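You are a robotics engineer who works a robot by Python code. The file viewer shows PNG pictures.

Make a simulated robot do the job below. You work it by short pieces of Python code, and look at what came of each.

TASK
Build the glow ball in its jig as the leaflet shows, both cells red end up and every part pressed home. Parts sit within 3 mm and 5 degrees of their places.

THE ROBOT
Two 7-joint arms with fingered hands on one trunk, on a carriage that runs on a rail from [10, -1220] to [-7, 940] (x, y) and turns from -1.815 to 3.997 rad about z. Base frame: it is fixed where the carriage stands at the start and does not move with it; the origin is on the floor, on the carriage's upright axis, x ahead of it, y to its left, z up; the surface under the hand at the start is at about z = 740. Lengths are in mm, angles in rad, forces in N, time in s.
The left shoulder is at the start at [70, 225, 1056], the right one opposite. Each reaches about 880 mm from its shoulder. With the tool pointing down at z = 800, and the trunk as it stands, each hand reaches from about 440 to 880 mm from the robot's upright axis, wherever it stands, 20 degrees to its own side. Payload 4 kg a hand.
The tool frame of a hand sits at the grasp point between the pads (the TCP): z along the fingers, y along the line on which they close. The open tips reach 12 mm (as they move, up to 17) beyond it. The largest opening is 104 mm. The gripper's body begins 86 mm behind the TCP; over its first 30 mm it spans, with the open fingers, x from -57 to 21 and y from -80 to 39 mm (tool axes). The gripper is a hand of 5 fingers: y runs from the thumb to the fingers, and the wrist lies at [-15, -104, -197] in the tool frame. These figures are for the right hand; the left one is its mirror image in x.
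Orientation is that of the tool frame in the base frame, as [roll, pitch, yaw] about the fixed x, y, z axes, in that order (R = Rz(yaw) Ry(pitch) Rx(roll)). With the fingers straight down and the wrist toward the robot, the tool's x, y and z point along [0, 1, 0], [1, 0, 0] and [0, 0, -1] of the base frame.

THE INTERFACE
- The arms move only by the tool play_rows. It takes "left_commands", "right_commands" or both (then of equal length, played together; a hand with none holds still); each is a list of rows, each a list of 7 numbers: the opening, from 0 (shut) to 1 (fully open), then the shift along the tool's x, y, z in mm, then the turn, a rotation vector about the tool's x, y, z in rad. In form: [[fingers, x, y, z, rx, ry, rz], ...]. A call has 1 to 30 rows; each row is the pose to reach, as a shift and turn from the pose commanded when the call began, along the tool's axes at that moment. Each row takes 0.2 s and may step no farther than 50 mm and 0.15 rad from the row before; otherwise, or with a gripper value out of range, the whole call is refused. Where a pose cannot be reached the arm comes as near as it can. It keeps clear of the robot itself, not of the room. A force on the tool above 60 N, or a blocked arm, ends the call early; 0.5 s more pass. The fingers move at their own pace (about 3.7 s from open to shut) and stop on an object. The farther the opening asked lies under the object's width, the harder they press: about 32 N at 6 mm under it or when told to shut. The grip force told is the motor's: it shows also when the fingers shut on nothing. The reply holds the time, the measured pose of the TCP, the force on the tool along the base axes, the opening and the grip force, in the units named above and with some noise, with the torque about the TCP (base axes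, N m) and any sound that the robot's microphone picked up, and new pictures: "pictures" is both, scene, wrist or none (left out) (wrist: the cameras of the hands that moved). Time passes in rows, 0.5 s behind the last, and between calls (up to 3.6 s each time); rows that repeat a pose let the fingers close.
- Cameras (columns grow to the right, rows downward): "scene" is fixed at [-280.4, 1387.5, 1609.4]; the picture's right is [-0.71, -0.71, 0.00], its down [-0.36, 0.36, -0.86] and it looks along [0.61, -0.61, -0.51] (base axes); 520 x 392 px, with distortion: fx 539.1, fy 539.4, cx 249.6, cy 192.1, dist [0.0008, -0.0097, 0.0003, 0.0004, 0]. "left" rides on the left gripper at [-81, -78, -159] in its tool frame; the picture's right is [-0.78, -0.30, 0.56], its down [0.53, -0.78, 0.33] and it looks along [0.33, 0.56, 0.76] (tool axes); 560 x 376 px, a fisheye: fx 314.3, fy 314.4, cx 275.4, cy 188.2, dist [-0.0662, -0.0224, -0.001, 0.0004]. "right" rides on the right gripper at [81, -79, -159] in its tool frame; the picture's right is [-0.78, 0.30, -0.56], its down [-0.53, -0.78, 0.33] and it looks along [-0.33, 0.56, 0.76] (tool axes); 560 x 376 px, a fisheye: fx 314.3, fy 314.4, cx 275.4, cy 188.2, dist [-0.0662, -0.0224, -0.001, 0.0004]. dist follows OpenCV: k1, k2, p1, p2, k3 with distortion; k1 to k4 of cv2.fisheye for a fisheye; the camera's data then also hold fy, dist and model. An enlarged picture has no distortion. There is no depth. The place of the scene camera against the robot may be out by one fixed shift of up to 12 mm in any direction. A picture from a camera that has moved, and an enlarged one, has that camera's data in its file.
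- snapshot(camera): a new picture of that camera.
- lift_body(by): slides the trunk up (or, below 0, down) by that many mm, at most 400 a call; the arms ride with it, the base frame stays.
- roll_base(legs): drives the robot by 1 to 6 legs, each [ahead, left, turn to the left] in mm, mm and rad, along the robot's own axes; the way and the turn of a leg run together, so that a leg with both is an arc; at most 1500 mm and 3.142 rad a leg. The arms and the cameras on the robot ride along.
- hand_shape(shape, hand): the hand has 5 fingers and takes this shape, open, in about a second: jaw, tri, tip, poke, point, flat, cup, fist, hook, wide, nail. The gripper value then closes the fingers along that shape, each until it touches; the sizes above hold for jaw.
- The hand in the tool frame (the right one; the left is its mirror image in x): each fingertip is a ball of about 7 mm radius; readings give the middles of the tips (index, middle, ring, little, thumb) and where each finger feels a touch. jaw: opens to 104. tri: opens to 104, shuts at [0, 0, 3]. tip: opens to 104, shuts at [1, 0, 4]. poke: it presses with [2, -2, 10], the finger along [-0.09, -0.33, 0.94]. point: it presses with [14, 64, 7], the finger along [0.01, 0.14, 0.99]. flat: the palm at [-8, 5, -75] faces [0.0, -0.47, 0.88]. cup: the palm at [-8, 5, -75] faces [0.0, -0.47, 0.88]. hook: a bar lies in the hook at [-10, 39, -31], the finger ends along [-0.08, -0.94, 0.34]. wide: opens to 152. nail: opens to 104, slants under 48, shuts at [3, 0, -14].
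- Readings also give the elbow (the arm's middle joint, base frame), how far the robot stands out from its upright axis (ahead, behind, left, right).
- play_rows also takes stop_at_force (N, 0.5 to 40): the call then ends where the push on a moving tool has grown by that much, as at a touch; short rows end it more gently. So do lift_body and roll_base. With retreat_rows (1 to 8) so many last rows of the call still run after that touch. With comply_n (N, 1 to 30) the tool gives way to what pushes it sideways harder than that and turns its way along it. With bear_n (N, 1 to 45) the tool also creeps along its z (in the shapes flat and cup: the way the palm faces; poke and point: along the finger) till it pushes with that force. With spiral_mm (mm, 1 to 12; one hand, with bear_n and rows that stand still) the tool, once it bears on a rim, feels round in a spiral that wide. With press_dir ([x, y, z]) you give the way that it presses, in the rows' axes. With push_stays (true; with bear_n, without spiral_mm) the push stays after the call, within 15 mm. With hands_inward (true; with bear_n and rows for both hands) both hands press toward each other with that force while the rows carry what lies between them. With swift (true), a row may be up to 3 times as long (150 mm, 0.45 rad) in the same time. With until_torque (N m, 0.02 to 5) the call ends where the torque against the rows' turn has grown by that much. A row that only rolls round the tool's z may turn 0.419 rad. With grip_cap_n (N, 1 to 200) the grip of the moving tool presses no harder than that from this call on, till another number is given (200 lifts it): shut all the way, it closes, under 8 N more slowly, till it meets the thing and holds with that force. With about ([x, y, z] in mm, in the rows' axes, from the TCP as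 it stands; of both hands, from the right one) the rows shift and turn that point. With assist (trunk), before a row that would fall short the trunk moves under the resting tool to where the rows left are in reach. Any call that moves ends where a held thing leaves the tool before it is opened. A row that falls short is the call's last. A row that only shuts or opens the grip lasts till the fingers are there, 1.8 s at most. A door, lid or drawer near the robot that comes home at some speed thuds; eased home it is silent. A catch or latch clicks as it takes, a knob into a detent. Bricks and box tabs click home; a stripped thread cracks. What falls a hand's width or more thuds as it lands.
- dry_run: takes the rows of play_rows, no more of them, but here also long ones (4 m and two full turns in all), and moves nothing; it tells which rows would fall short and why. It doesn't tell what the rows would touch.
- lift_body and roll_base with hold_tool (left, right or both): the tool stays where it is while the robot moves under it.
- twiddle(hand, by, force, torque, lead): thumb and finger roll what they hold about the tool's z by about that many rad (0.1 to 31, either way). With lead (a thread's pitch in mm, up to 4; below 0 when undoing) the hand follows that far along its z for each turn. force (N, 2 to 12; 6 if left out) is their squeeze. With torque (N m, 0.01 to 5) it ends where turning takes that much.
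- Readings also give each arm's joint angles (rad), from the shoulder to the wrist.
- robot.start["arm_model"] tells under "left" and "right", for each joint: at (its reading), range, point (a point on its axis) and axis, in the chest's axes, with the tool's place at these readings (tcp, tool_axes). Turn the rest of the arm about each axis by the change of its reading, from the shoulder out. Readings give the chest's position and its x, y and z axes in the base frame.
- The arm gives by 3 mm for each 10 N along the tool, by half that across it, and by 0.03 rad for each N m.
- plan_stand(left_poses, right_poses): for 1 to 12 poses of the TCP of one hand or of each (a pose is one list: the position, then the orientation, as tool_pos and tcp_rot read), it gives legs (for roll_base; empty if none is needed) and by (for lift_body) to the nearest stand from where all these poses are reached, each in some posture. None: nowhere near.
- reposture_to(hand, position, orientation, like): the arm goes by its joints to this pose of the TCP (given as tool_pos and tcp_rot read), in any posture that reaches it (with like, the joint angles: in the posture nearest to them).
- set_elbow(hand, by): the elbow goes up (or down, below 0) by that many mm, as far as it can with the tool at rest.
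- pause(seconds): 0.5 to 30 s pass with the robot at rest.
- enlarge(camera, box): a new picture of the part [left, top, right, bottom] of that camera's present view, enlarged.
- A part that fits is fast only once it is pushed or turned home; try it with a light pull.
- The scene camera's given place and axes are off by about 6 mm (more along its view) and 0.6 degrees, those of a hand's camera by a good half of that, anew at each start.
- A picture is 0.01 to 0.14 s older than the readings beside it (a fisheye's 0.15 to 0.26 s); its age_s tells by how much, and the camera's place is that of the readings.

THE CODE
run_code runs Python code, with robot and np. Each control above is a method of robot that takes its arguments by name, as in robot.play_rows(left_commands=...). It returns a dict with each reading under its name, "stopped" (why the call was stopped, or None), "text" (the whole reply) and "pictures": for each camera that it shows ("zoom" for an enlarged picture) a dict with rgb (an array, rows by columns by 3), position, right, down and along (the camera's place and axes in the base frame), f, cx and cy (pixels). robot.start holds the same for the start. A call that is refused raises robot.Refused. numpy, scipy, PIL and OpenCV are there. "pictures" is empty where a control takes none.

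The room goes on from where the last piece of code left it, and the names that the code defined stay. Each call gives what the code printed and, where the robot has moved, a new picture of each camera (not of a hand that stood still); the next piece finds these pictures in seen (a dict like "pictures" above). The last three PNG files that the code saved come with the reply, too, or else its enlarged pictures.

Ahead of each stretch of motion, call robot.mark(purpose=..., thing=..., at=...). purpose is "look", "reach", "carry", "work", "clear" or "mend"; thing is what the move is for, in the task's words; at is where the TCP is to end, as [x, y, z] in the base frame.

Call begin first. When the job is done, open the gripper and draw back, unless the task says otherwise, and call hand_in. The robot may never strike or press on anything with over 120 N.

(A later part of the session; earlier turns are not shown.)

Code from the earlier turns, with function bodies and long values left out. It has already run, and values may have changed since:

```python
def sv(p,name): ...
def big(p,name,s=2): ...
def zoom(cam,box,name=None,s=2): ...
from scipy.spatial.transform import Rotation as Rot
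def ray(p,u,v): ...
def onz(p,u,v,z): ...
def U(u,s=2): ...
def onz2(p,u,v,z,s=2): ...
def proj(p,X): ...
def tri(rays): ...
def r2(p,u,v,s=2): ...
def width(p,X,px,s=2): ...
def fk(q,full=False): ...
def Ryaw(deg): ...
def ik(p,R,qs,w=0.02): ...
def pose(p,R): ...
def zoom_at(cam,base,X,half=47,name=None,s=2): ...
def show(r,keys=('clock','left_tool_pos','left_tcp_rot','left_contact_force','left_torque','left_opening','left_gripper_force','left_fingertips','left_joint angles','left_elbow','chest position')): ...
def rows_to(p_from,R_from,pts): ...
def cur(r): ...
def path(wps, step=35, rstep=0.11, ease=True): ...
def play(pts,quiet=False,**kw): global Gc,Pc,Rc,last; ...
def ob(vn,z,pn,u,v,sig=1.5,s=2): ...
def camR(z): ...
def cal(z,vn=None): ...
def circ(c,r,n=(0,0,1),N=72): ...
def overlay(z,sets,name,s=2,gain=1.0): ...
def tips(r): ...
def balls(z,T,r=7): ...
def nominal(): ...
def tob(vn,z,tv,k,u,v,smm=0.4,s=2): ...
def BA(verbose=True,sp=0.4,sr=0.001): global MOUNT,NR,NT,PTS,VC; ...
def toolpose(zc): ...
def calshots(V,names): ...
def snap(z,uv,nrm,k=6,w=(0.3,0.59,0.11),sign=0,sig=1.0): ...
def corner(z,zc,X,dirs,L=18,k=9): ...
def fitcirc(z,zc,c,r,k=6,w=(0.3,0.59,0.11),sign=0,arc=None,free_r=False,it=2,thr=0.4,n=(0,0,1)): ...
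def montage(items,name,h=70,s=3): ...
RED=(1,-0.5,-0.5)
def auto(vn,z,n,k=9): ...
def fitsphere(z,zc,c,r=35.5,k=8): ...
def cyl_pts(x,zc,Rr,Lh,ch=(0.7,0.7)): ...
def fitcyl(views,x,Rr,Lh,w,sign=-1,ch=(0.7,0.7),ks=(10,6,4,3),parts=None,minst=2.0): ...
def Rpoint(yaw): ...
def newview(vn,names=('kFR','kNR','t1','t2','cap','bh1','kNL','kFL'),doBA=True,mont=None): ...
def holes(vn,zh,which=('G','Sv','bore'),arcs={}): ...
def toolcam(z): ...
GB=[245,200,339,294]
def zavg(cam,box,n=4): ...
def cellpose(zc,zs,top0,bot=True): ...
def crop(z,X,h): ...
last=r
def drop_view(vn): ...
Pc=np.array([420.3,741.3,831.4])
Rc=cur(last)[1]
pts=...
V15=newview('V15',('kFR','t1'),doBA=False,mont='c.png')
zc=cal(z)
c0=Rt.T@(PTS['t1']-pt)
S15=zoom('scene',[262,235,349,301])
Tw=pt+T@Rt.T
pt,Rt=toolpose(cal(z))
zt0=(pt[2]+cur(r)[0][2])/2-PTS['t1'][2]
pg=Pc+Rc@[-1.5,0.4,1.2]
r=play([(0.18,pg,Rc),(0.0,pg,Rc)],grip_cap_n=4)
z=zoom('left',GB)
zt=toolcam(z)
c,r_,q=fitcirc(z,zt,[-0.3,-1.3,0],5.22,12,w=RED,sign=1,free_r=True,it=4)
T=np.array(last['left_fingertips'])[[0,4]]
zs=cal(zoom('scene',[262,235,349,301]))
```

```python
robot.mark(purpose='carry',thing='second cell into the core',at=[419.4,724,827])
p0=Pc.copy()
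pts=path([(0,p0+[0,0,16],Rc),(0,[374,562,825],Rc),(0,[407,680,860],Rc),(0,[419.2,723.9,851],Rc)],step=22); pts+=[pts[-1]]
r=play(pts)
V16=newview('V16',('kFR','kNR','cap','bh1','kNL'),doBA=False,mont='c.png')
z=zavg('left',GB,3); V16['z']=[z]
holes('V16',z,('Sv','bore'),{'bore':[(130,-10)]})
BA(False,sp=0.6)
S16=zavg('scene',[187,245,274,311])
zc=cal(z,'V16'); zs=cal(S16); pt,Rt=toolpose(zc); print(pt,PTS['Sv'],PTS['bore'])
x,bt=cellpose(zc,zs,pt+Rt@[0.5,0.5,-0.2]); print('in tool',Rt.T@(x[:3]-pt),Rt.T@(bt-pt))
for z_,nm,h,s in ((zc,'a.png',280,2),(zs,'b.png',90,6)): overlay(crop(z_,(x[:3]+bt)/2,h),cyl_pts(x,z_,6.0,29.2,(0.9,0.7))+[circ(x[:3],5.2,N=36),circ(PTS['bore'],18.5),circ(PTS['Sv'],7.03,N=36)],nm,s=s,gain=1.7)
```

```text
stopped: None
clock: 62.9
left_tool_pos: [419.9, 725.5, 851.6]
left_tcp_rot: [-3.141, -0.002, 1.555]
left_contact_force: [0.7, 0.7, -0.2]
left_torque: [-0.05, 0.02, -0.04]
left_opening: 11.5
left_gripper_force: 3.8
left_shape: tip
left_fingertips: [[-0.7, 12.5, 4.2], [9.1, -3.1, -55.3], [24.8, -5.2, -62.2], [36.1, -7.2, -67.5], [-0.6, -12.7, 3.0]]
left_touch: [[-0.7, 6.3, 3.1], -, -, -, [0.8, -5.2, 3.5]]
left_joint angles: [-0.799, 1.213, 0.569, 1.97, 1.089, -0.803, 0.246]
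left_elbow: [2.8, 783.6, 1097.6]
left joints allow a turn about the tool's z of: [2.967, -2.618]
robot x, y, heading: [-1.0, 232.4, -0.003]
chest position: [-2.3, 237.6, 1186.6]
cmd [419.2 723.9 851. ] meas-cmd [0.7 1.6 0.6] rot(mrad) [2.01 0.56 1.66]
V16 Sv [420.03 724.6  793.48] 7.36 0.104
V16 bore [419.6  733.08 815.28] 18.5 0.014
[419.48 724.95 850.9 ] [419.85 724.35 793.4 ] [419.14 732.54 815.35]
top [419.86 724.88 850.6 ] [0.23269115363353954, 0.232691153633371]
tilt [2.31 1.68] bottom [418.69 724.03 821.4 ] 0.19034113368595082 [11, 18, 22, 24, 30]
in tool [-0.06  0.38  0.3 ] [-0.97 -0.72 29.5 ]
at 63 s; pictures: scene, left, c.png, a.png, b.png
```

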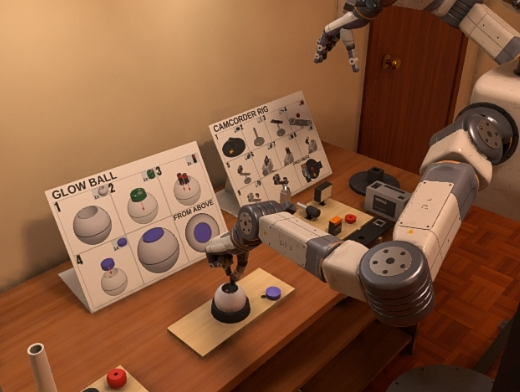

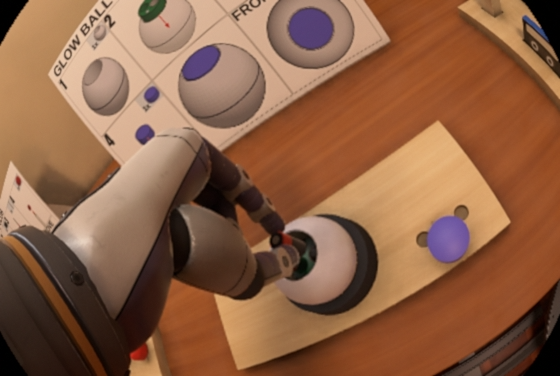

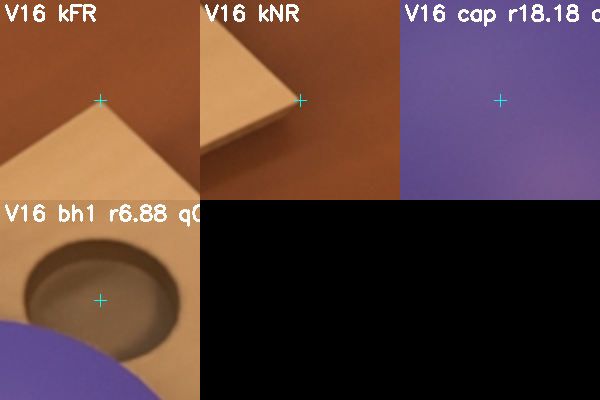

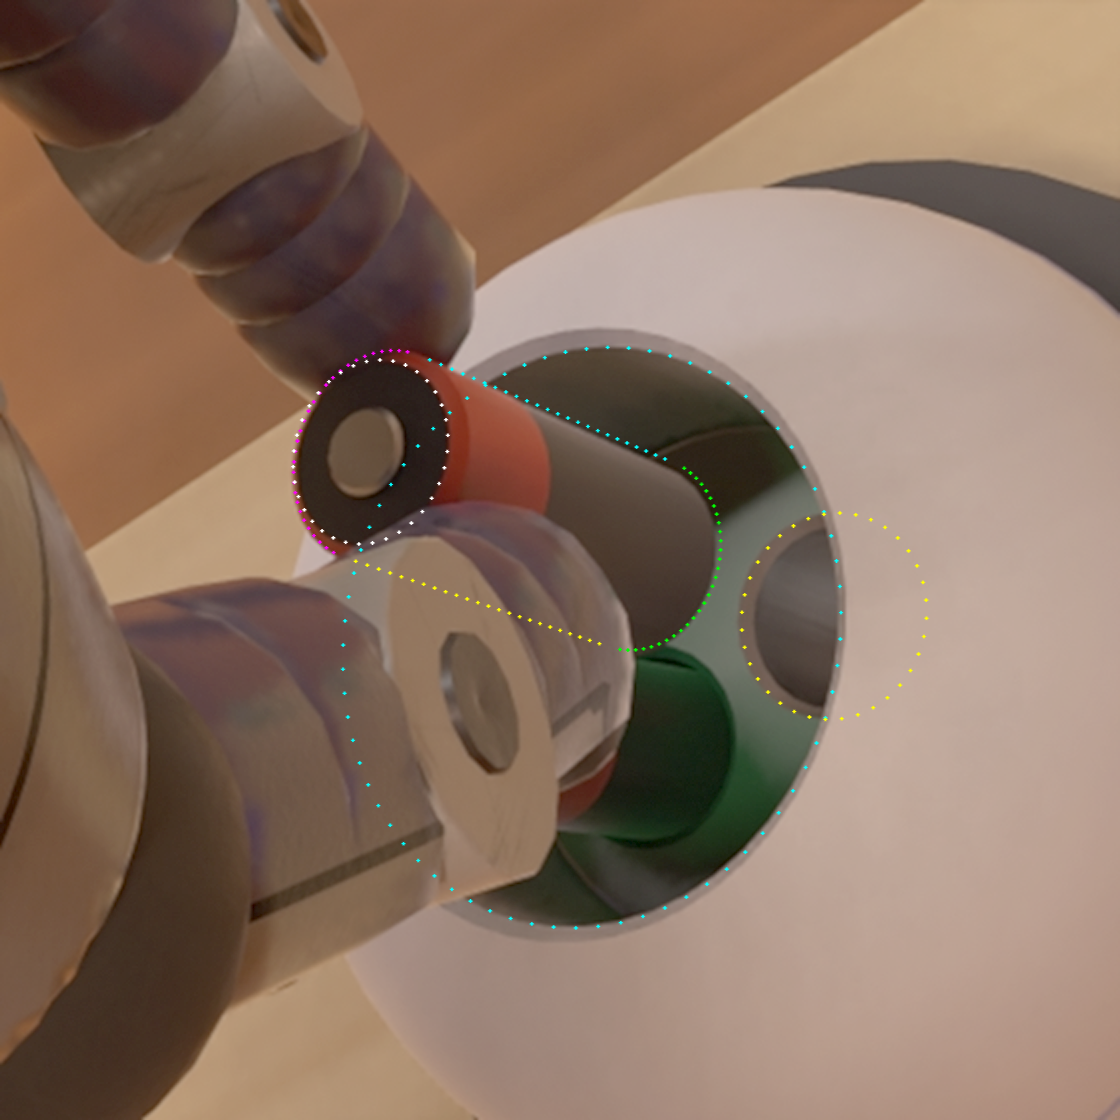

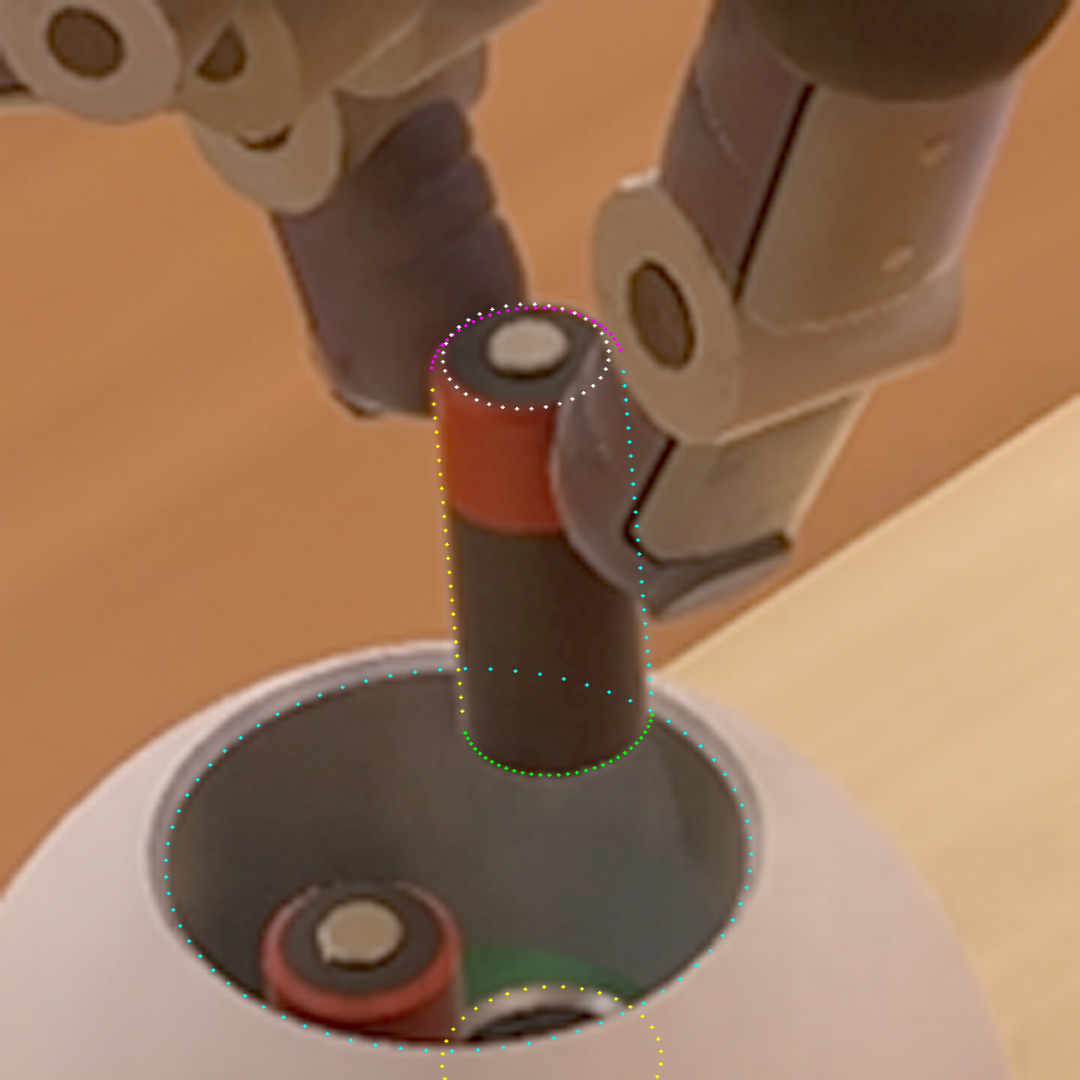

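```python
holes('V16',V16['z'][0],('Sv',),{'Sv':[(-30,120)]}); BA(False,sp=0.6)
zc=cal(V16['z'][0],'V16'); pt,Rt=toolpose(zc); x,bt=cellpose(zc,cal(S16),pt+Rt@[0.,0.4,0.2]); bt=bt+[-0.15,0.05,0]
CELL_T=(Rt.T@(x[:3]-pt),Rt.T@(bt-pt)); print(PTS['Sv'],CELL_T)
a=(x[:3]-bt); a/=np.linalg.norm(a); Rfix=Rot.from_rotvec(0.85*np.cross(a,[0,0,1])).as_matrix()
goal=np.array([*PTS['Sv'][:2],798.0]); ptg=goal+Rfix@(pt-bt); pg=Pc+(ptg-pt); R1=Rfix@Rc; print(ptg,pg)
r=play([(0,pg+[0,0,h],R1) for h in (20,16,12,8,4.5,2,0,0)],stop_at_force=3)
V17=newview('V17',('kFR','kNR','cap','bh1','kNL'),doBA=False,mont='c.png')
z=zavg('left',GB,3); V17['z']=[z]
holes('V17',z,('bore',),{'bore':[(200,-20)]})
BA(False,sp=0.6)
S17=zavg('scene',[187,245,274,311])
zc=cal(z,'V17'); zs=cal(S17); pt,Rt=toolpose(zc); print(pt,PTS['Sv'],'pred',pt+Rt@CELL_T[0],pt+Rt@CELL_T[1])
x,bt=cellpose(zc,zs,pt+Rt@CELL_T[0],bot=False)
a=Rt@(CELL_T[0]-CELL_T[1]); x[3:]=a[:2]/a[2]; bt=x[:3]-a; print('bottom',bt)
for z_,nm,h,s in ((zc,'a.png',185,3),(zs,'b.png',90,6)): overlay(crop(z_,(x[:3]+bt)/2,h),cyl_pts(x,z_,6.0,29.2,(0.9,0.7))+[circ(x[:3],5.2,N=36),circ(PTS['bore'],18.5),circ(PTS['Sv'],7.03,N=36)],nm,s=s,gain=1.7)
```

```text
V16 Sv [420.   724.58 793.4 ] 7.04 0.011
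top [419.86 724.83 850.54] [0.2778782061427099, 0.27787820614249104]
tilt [2.33 1.7 ] bottom [418.68 723.96 821.34] 0.15799940636052845 [11, 18, 22, 24, 30]
[419.84 724.36 793.61] (array([-0.1 ,  0.36,  0.15]), array([-0.97, -0.9 , 29.35]))
[419.67 724.59 827.38] [419.37 723.55 827.69]
stopped: None
clock: 64.8
left_tool_pos: [420.2, 723.9, 827.7]
left_tcp_rot: [3.106, -0.022, 1.556]
left_contact_force: [0.2, 0.2, -0.2]
left_torque: [0.02, -0.02, -0.01]
left_opening: 9.7
left_gripper_force: 3.6
left_shape: tip
left_fingertips: [[-0.7, 12.5, 4.2], [9.1, -3.1, -55.3], [24.8, -5.2, -62.2], [36.1, -7.2, -67.5], [0.3, -10.5, 3.0]]
left_touch: [[0.2, 7.1, 3.8], -, -, -, [-0.4, -5.9, 4.1]]
left_joint angles: [-0.77, 1.185, 0.475, 1.963, 0.983, -0.719, 0.283]
left_elbow: [-3.3, 781.6, 1090.2]
left joints allow a turn about the tool's z of: [2.793, -1.571]
robot x, y, heading: [-1.0, 232.4, -0.003]
chest position: [-2.3, 237.7, 1186.6]
cmd [419.37 723.55 827.69] meas-cmd [0.83 0.35 0.01] rot(mrad) [-2.36  2.86  2.25]
V17 bore [418.7  732.45 815.37] 18.5 0.063
[418.85 723.62 828.16] [419.86 724.42 793.47] pred [419.22 723.51 828.02] [419.05 723.23 798.78]
top [419.69 724.39 827.29] [0.14312628849095918, 0.14312628849101078]
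tilt [ 0.41 -1.9 ] bottom [419.49 725.36 798.09] 0.13746927625869274 [23, 5]
bottom [419.52 724.1  798.05]
at 65 s; pictures: scene, left, c.png, a.png, b.png
```

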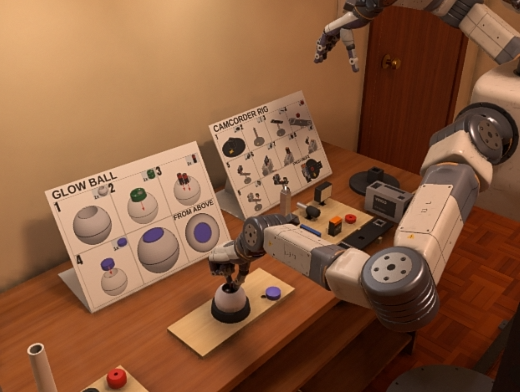

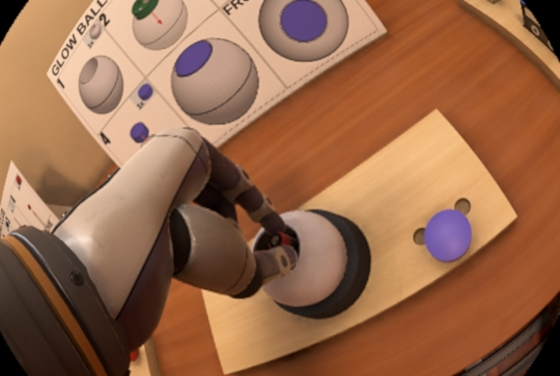

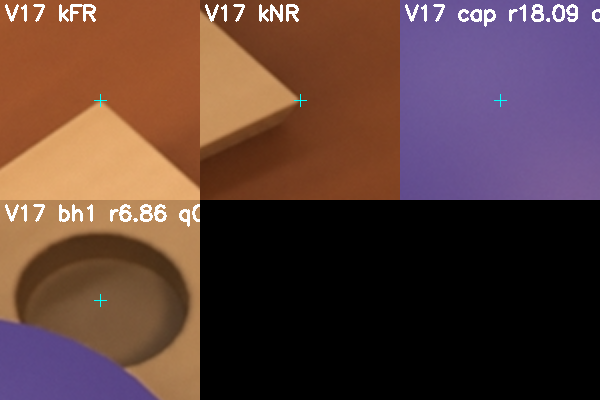

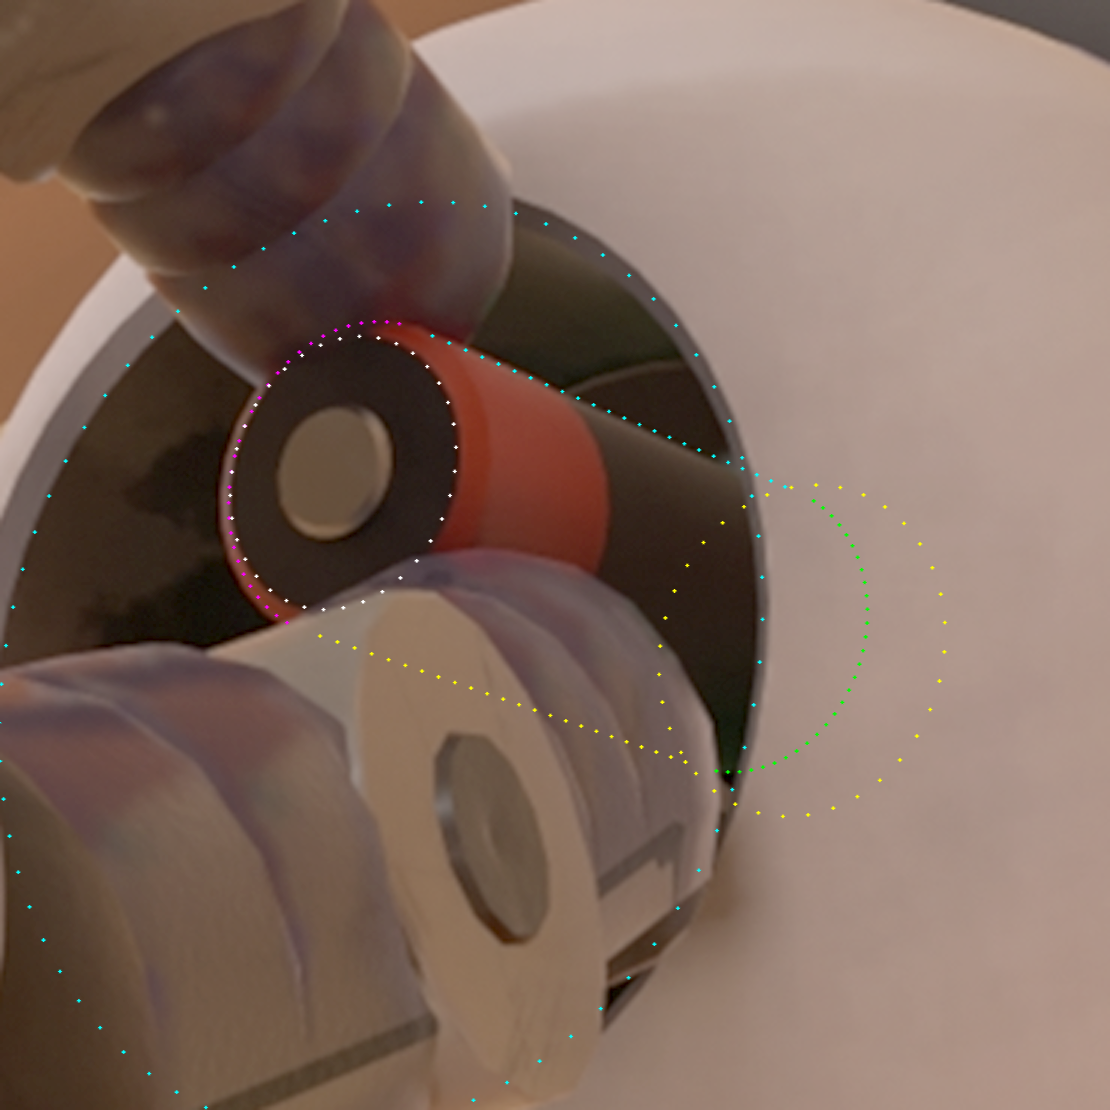

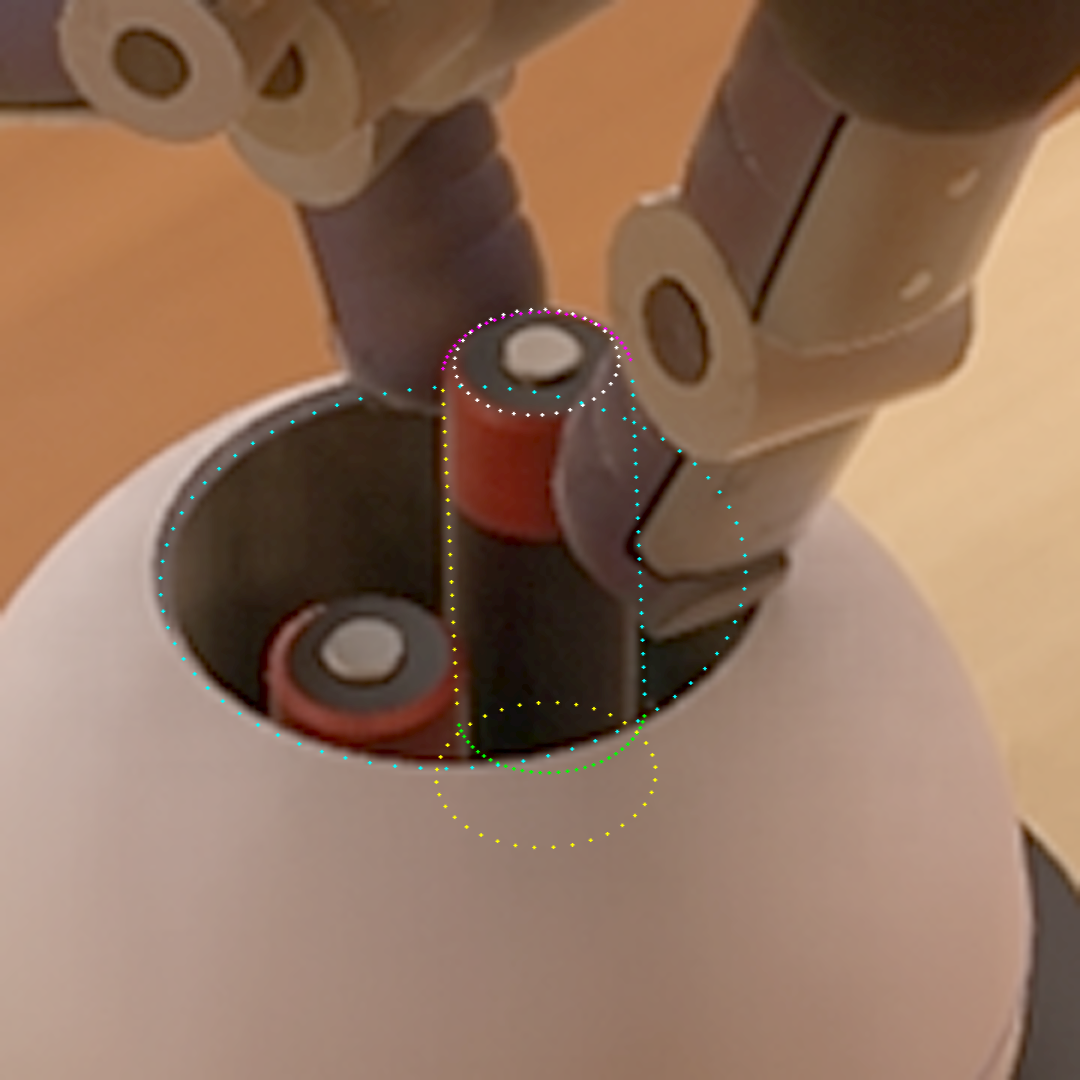

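```python
drop_view('V17')
r=robot.pause(seconds=0.5); last=r; print(r['left_tool_pos'],r['left_fingertips'],r.get('left_touch'),r.get('left_mean force'))
V18=newview('V18',('kFR','kNR','cap','bh1'),doBA=False)
zz=zoom('left',[178,282,272,376]); i1=auto('V18',zz,'kNL',12)
zl_=zoom_at('left',cal(V18['base']),PTS['lfR']); 
BA(False,sp=0.6); uvl=proj(cal(zl_,'V18'),PTS['lfR'])[0]; montage([i1,(zl_,uvl,'lf')],'c.png')
z=zavg('left',GB,3); zb=zoom('left',[245,200,365,320]); S18=zavg('scene',[187,255,274,321],6)
zc=cal(z,'V18'); zs=cal(S18); pt,Rt=toolpose(zc); print(pt,PTS['Sv'],PTS['bore'],PTS['ball2'],'pred',pt+Rt@CELL_T[0],pt+Rt@CELL_T[1])
def ballpose(zc,zbc,zs,arc_h,arc_s):
    def R_(z_,c): d=c-z_['position']; return z_['position'],d/np.linalg.norm(d)
    b=tri([R_(z_,fitsphere(z_,z_,PTS['ball2'])[0]) for z_ in (zbc,zs)])
    cs=[fitcirc(z_,z_,PTS['bore'],18.5,k,sign=1,arc=a,it=3) for z_,a,k in ((zc,arc_h,7),(zs,arc_s,3))]
    print('ball',b,'bore',cs,tri([R_(z_,c[0]) for z_,c in zip((zc,zs),cs)]))
ballpose(zc,cal(zb,'V18'),zs,[(200,-30),(10,80)],[(0,200)])
x,bt=cellpose(zc,zs,pt+Rt@CELL_T[0],bot=False)
a=Rt@(CELL_T[0]-CELL_T[1]); x[3:]=a[:2]/a[2]; bt=x[:3]-a; print('bottom',bt, 'top in tool',Rt.T@(x[:3]-pt))
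for z_,nm,h,s in ((zc,'a.png',185,3),(zs,'b.png',90,6)): overlay(crop(z_,(x[:3]+bt)/2,h),[q[::2] for q in cyl_pts(x,z_,6.0,29.2,(0.9,0.7))]+[circ(x[:3],5.2,N=36),circ(PTS['bore'],18.5),circ(x[:3]-a*10/29.2,6,N=36)],nm,s=s,gain=2.0)
```

```text
[420.2, 723.9, 827.8] [[-0.7, 12.5, 4.2], [9.1, -3.1, -55.3], [24.8, -5.2, -62.2], [36.1, -7.2, -67.5], [0.3, -10.5, 3.0]] [[0.0, 6.4, 4.2], None, None, None, [0.8, -5.8, 4.2]] [0.02, -0.08, 0.08]
[419.25 723.49 827.31] [419.78 724.45 793.57] [419.08 732.62 815.34] [419.   732.59 786.46] pred [419.62 723.39 827.17] [419.44 723.12 797.93]
ball (array([418.78, 732.43, 786.65]), [0.027165323244184383, 0.027165323243934444]) bore [(array([419.15, 731.66, 815.34]), 18.5, 0.12550689243968804), (array([419.21, 731.8 , 815.34]), 18.5, 0.21985619071413076)] (array([419.25, 731.73, 815.24]), [0.03736113510859059, 0.037361135108577186])
top [420.04 723.92 826.91] [0.2757001752710529, 0.27570017527113244]
tilt [ 1.31 -1.08] bottom [419.37 724.47 797.71] 0.10392078468842728 [23, 5]
bottom [419.85 723.66 797.67] top in tool [0.43 0.76 0.44]
at 65 s; pictures: scene, c.png, a.png, b.png
```

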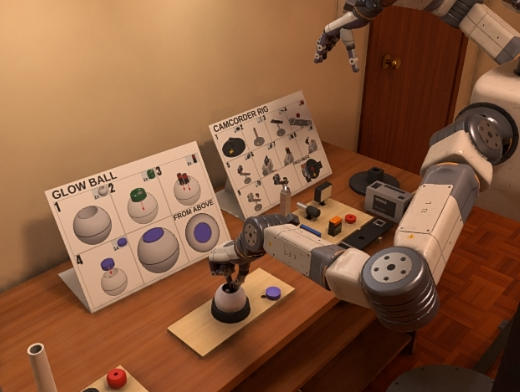

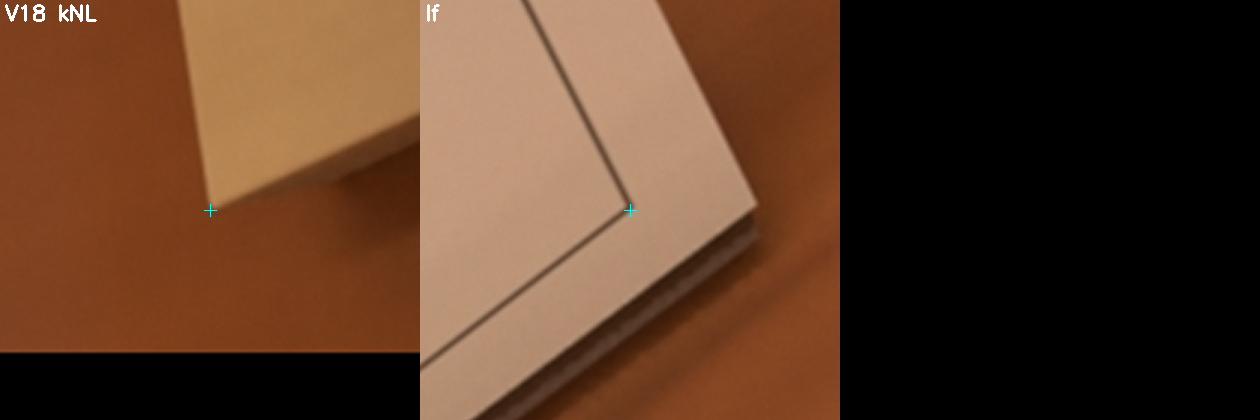

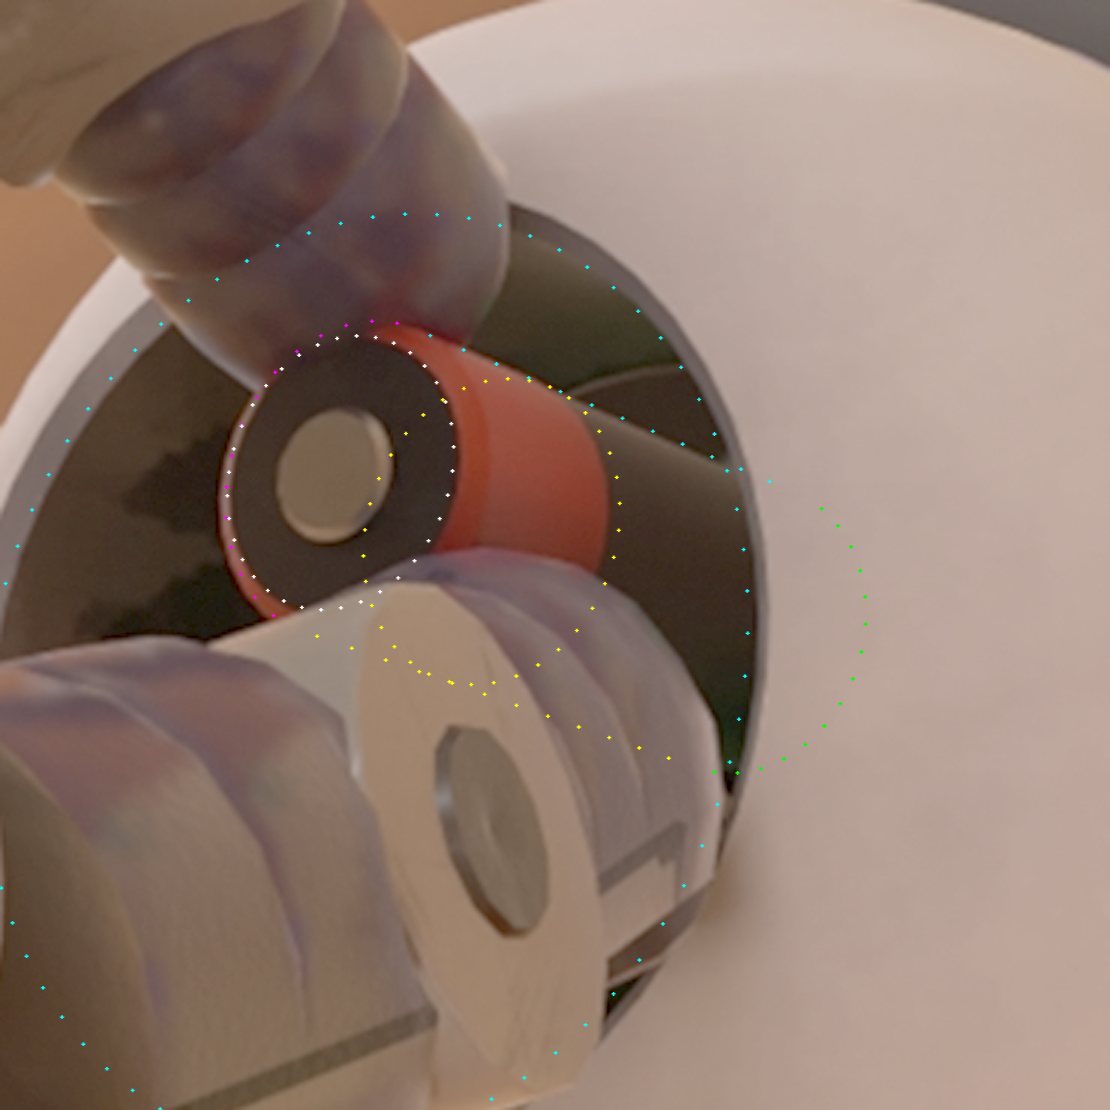

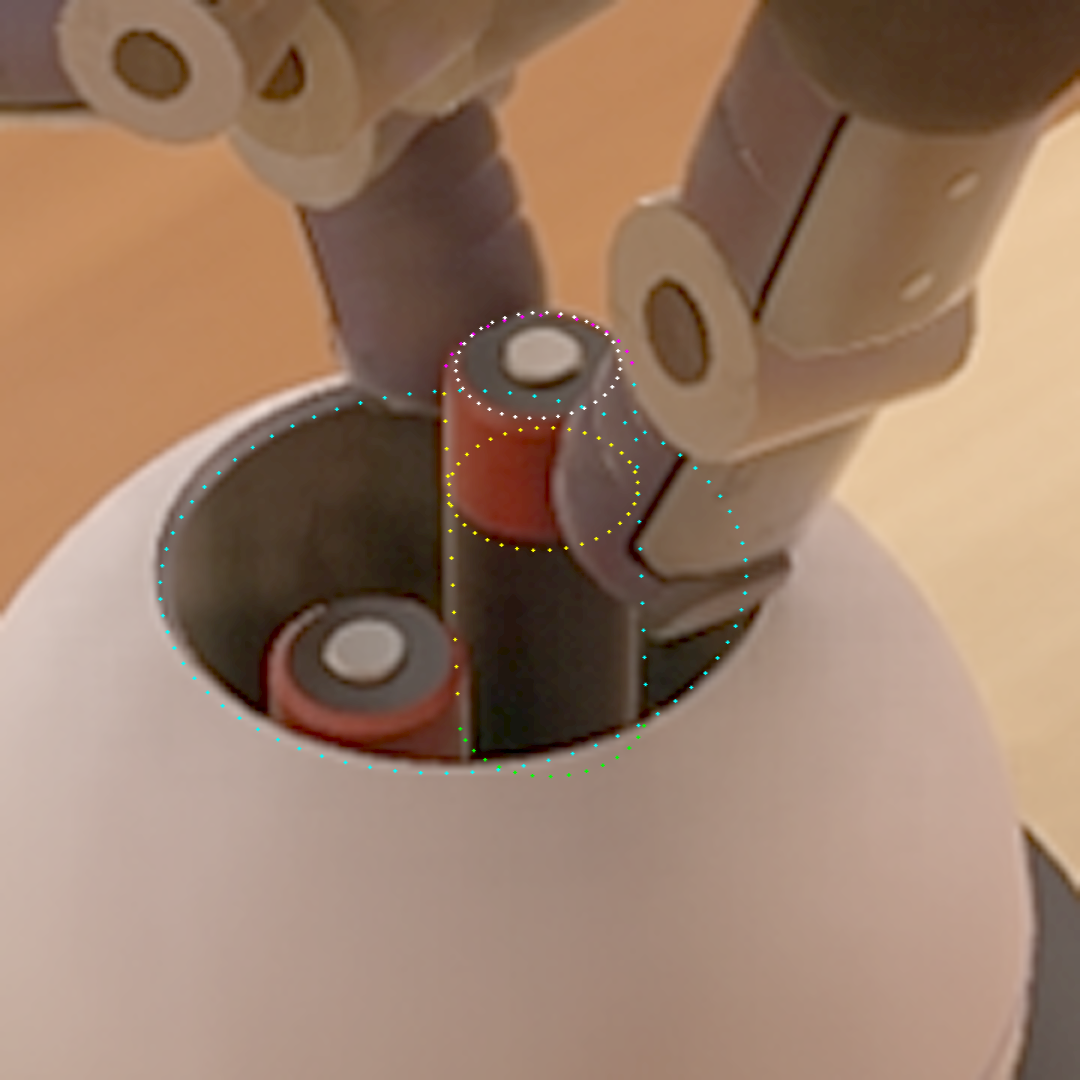

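```python
FT=np.array([-14.3,64.5,6.5]); Rp=Rpoint(5); pp=np.array([419.8,724.4,838])-Rp@FT; print(pp)
robot.mark(purpose='clear',thing='second cell',at=[float(v) for v in pp])
p0=Pc.copy()
r=play([(0.15,p0,Rc)]+[(0.15,p0+[0,0,5],Rc)]+path([(0.15,p0+[-2,0,20],Rc),(0.15,pp,Rp)],step=18)[1:])
z=zoom_at('left',cal(robot.snapshot(camera='left')['pictures']['left']),[419,732,810]); zc=cal(z); overlay(zc,[circ(PTS['bore'],18.5)],'a.png',gain=1.6)
zs=cal(zavg('scene',[187,255,274,321])); overlay(zs,[circ(PTS['bore'],18.5),circ(PTS['ball2'],36)],'b.png',gain=1.4)
```

```text
[355.86 733.05 853.61]
stopped: None
clock: 67.5
left_tool_pos: [354.7, 734.2, 853.2]
left_tcp_rot: [-3.007, -0.007, 1.657]
left_contact_force: [0.2, -0.8, -0.6]
left_torque: [0.0, 0.02, 0.04]
left_opening: 17.1
left_gripper_force: 0.0
left_shape: tip
left_fingertips: [[0.1, 15.3, 3.3], [8.0, -3.5, -49.3], [25.0, -6.3, -54.8], [36.3, -8.0, -62.7], [-0.4, -15.6, 2.8]]
left_joint angles: [-0.836, 1.033, 0.726, 2.077, 1.056, -1.089, 0.234]
left_elbow: [-42.2, 760.6, 1067.4]
left joints allow a turn about the tool's z of: [3.142, -2.443]
robot x, y, heading: [-1.0, 232.3, -0.003]
chest position: [-2.4, 237.7, 1186.2]
cmd [355.86 733.05 853.61] meas-cmd [-1.16  1.15 -0.41] rot(mrad) [-2.48 -6.13 -0.41]
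at 68 s; pictures: scene, left, a.png, b.png
```

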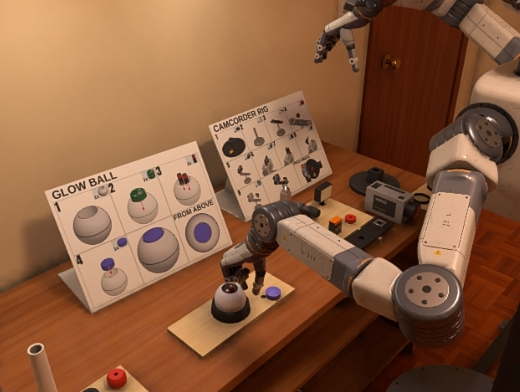

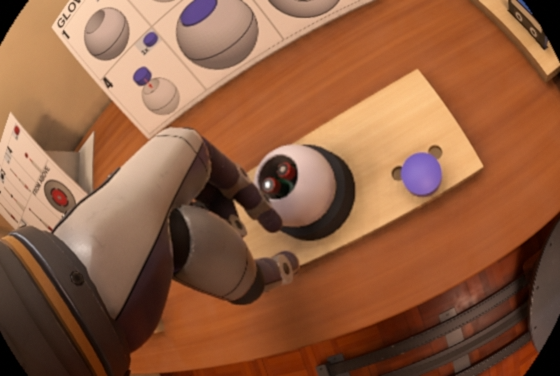

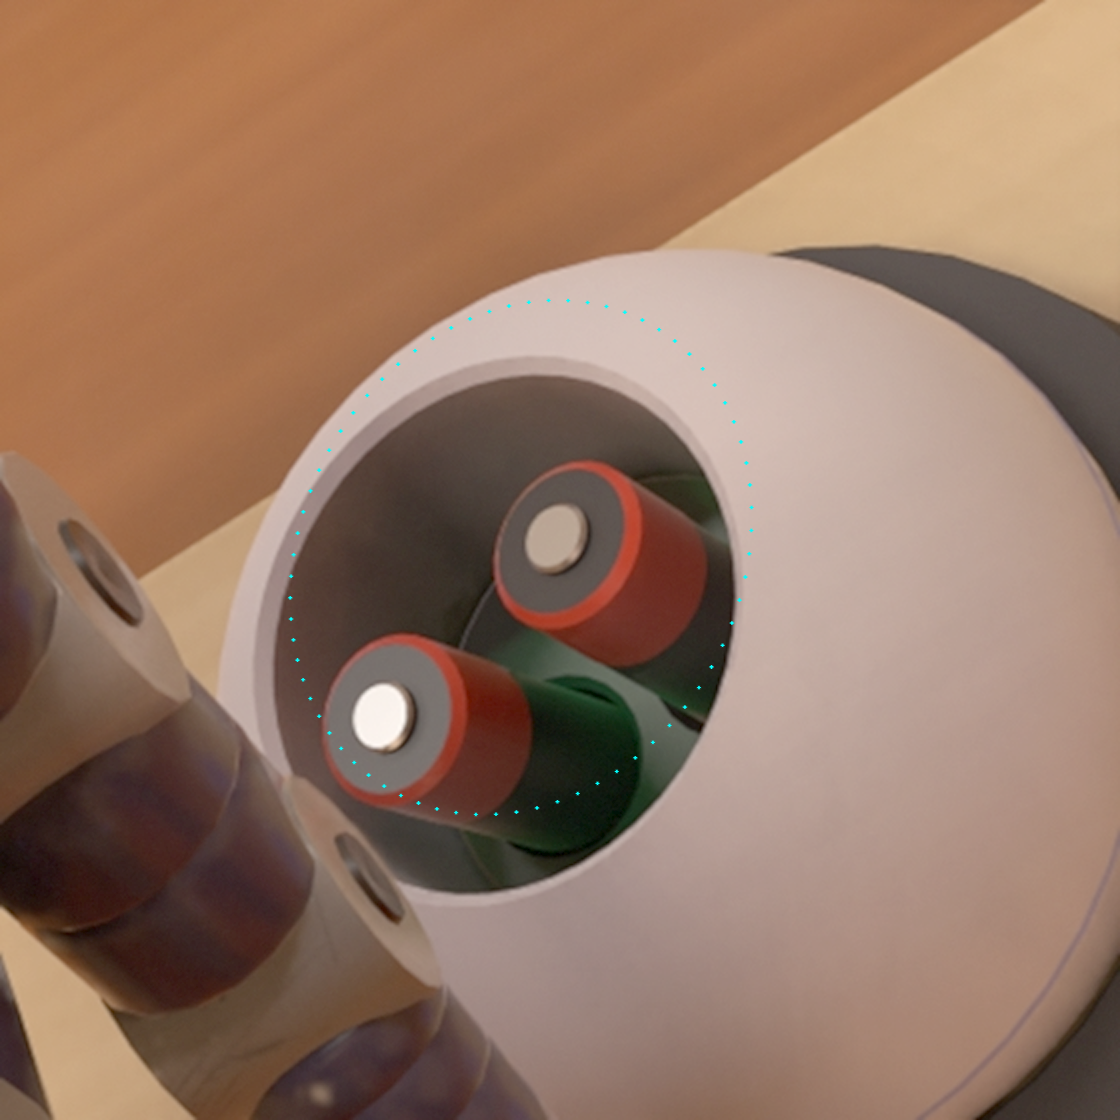

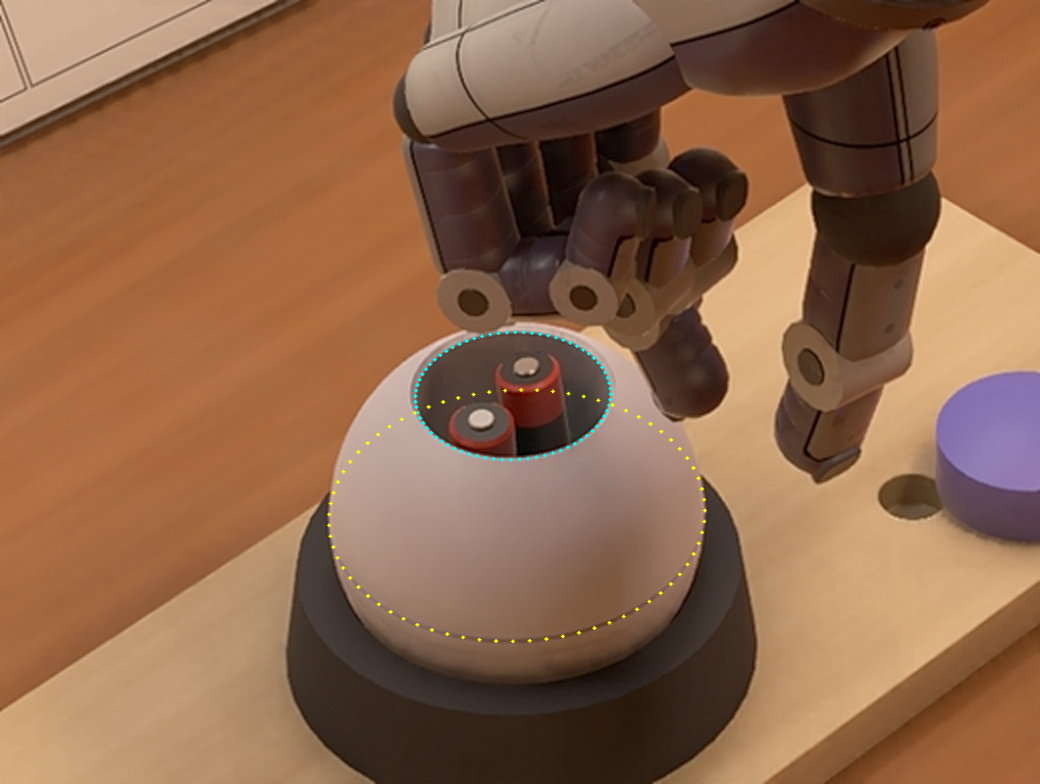

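```python
r=robot.pause(seconds=0.5); last=r; print(r['left_tool_pos'])
V19=newview('V19',('kFR','kNR','cap','bh1'))
z=zoom_at('left',cal(V19['base']),[419,732,810]); zc=cal(z,'V19'); zs=cal(zavg('scene',[187,255,274,321]))
ballpose(zc,zc,zs,[(160,80)],[(0,359)])
def celltop(zc,zs,c0):
    rs=[]
    for z_,k in ((zc,14),(zs,4)):
        c,r_,q=fitcirc(z_,z_,c0,5.2,k,w=RED,sign=1,it=4,thr=0.8); d=c-z_['position']; rs.append((z_['position'],d/np.linalg.norm(d)))
    return tri(rs)
tG=celltop(zc,zs,onz2(zs,482,421,815.5)); tS=celltop(zc,zs,onz2(zs,527,368,814)); print(tG,tS,PTS['G'],PTS['Sv'])
for z_,nm,h,s in ((zc,'a.png',185,3),(zs,'b.png',90,6)): overlay(crop(z_,[419,732,812],h),[circ(tG[0],5.2,N=36),circ(tS[0],5.2,N=36),circ(PTS['bore'],18.5),circ(PTS['Sv'],7.03,N=36),circ(PTS['G'],7.03,N=36)],nm,s=s,gain=1.7)
```

```text
[354.8, 734.0, 852.8]
V19 cam corr [-0.07 -0.09 -0.91] tool [355.49 733.37 854.64] res [('kFR', 0.5), ('kNR', 0.4), ('cap', 0.4), ('bh1', 0.2)]
ball (array([418.96, 732.81, 786.75]), [0.0593688676950199, 0.059368867695018306]) bore [(array([419.38, 733.05, 815.32]), 18.5, 0.011159989584200503), (array([419.49, 732.48, 815.32]), 18.5, 0.11230038142028675)] (array([419.1 , 732.85, 815.78]), [0.020243751714634904, 0.02024375171464923])
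(array([417.39, 742.77, 815.87]), [0.062437962808238115, 0.06243796280840381]) (array([422.72, 726.09, 816.03]), [0.048078962684957566, 0.04807896268493582]) [418.37 740.78 793.54] [419.89 724.47 793.54]
at 68 s; pictures: scene, a.png, b.png
```

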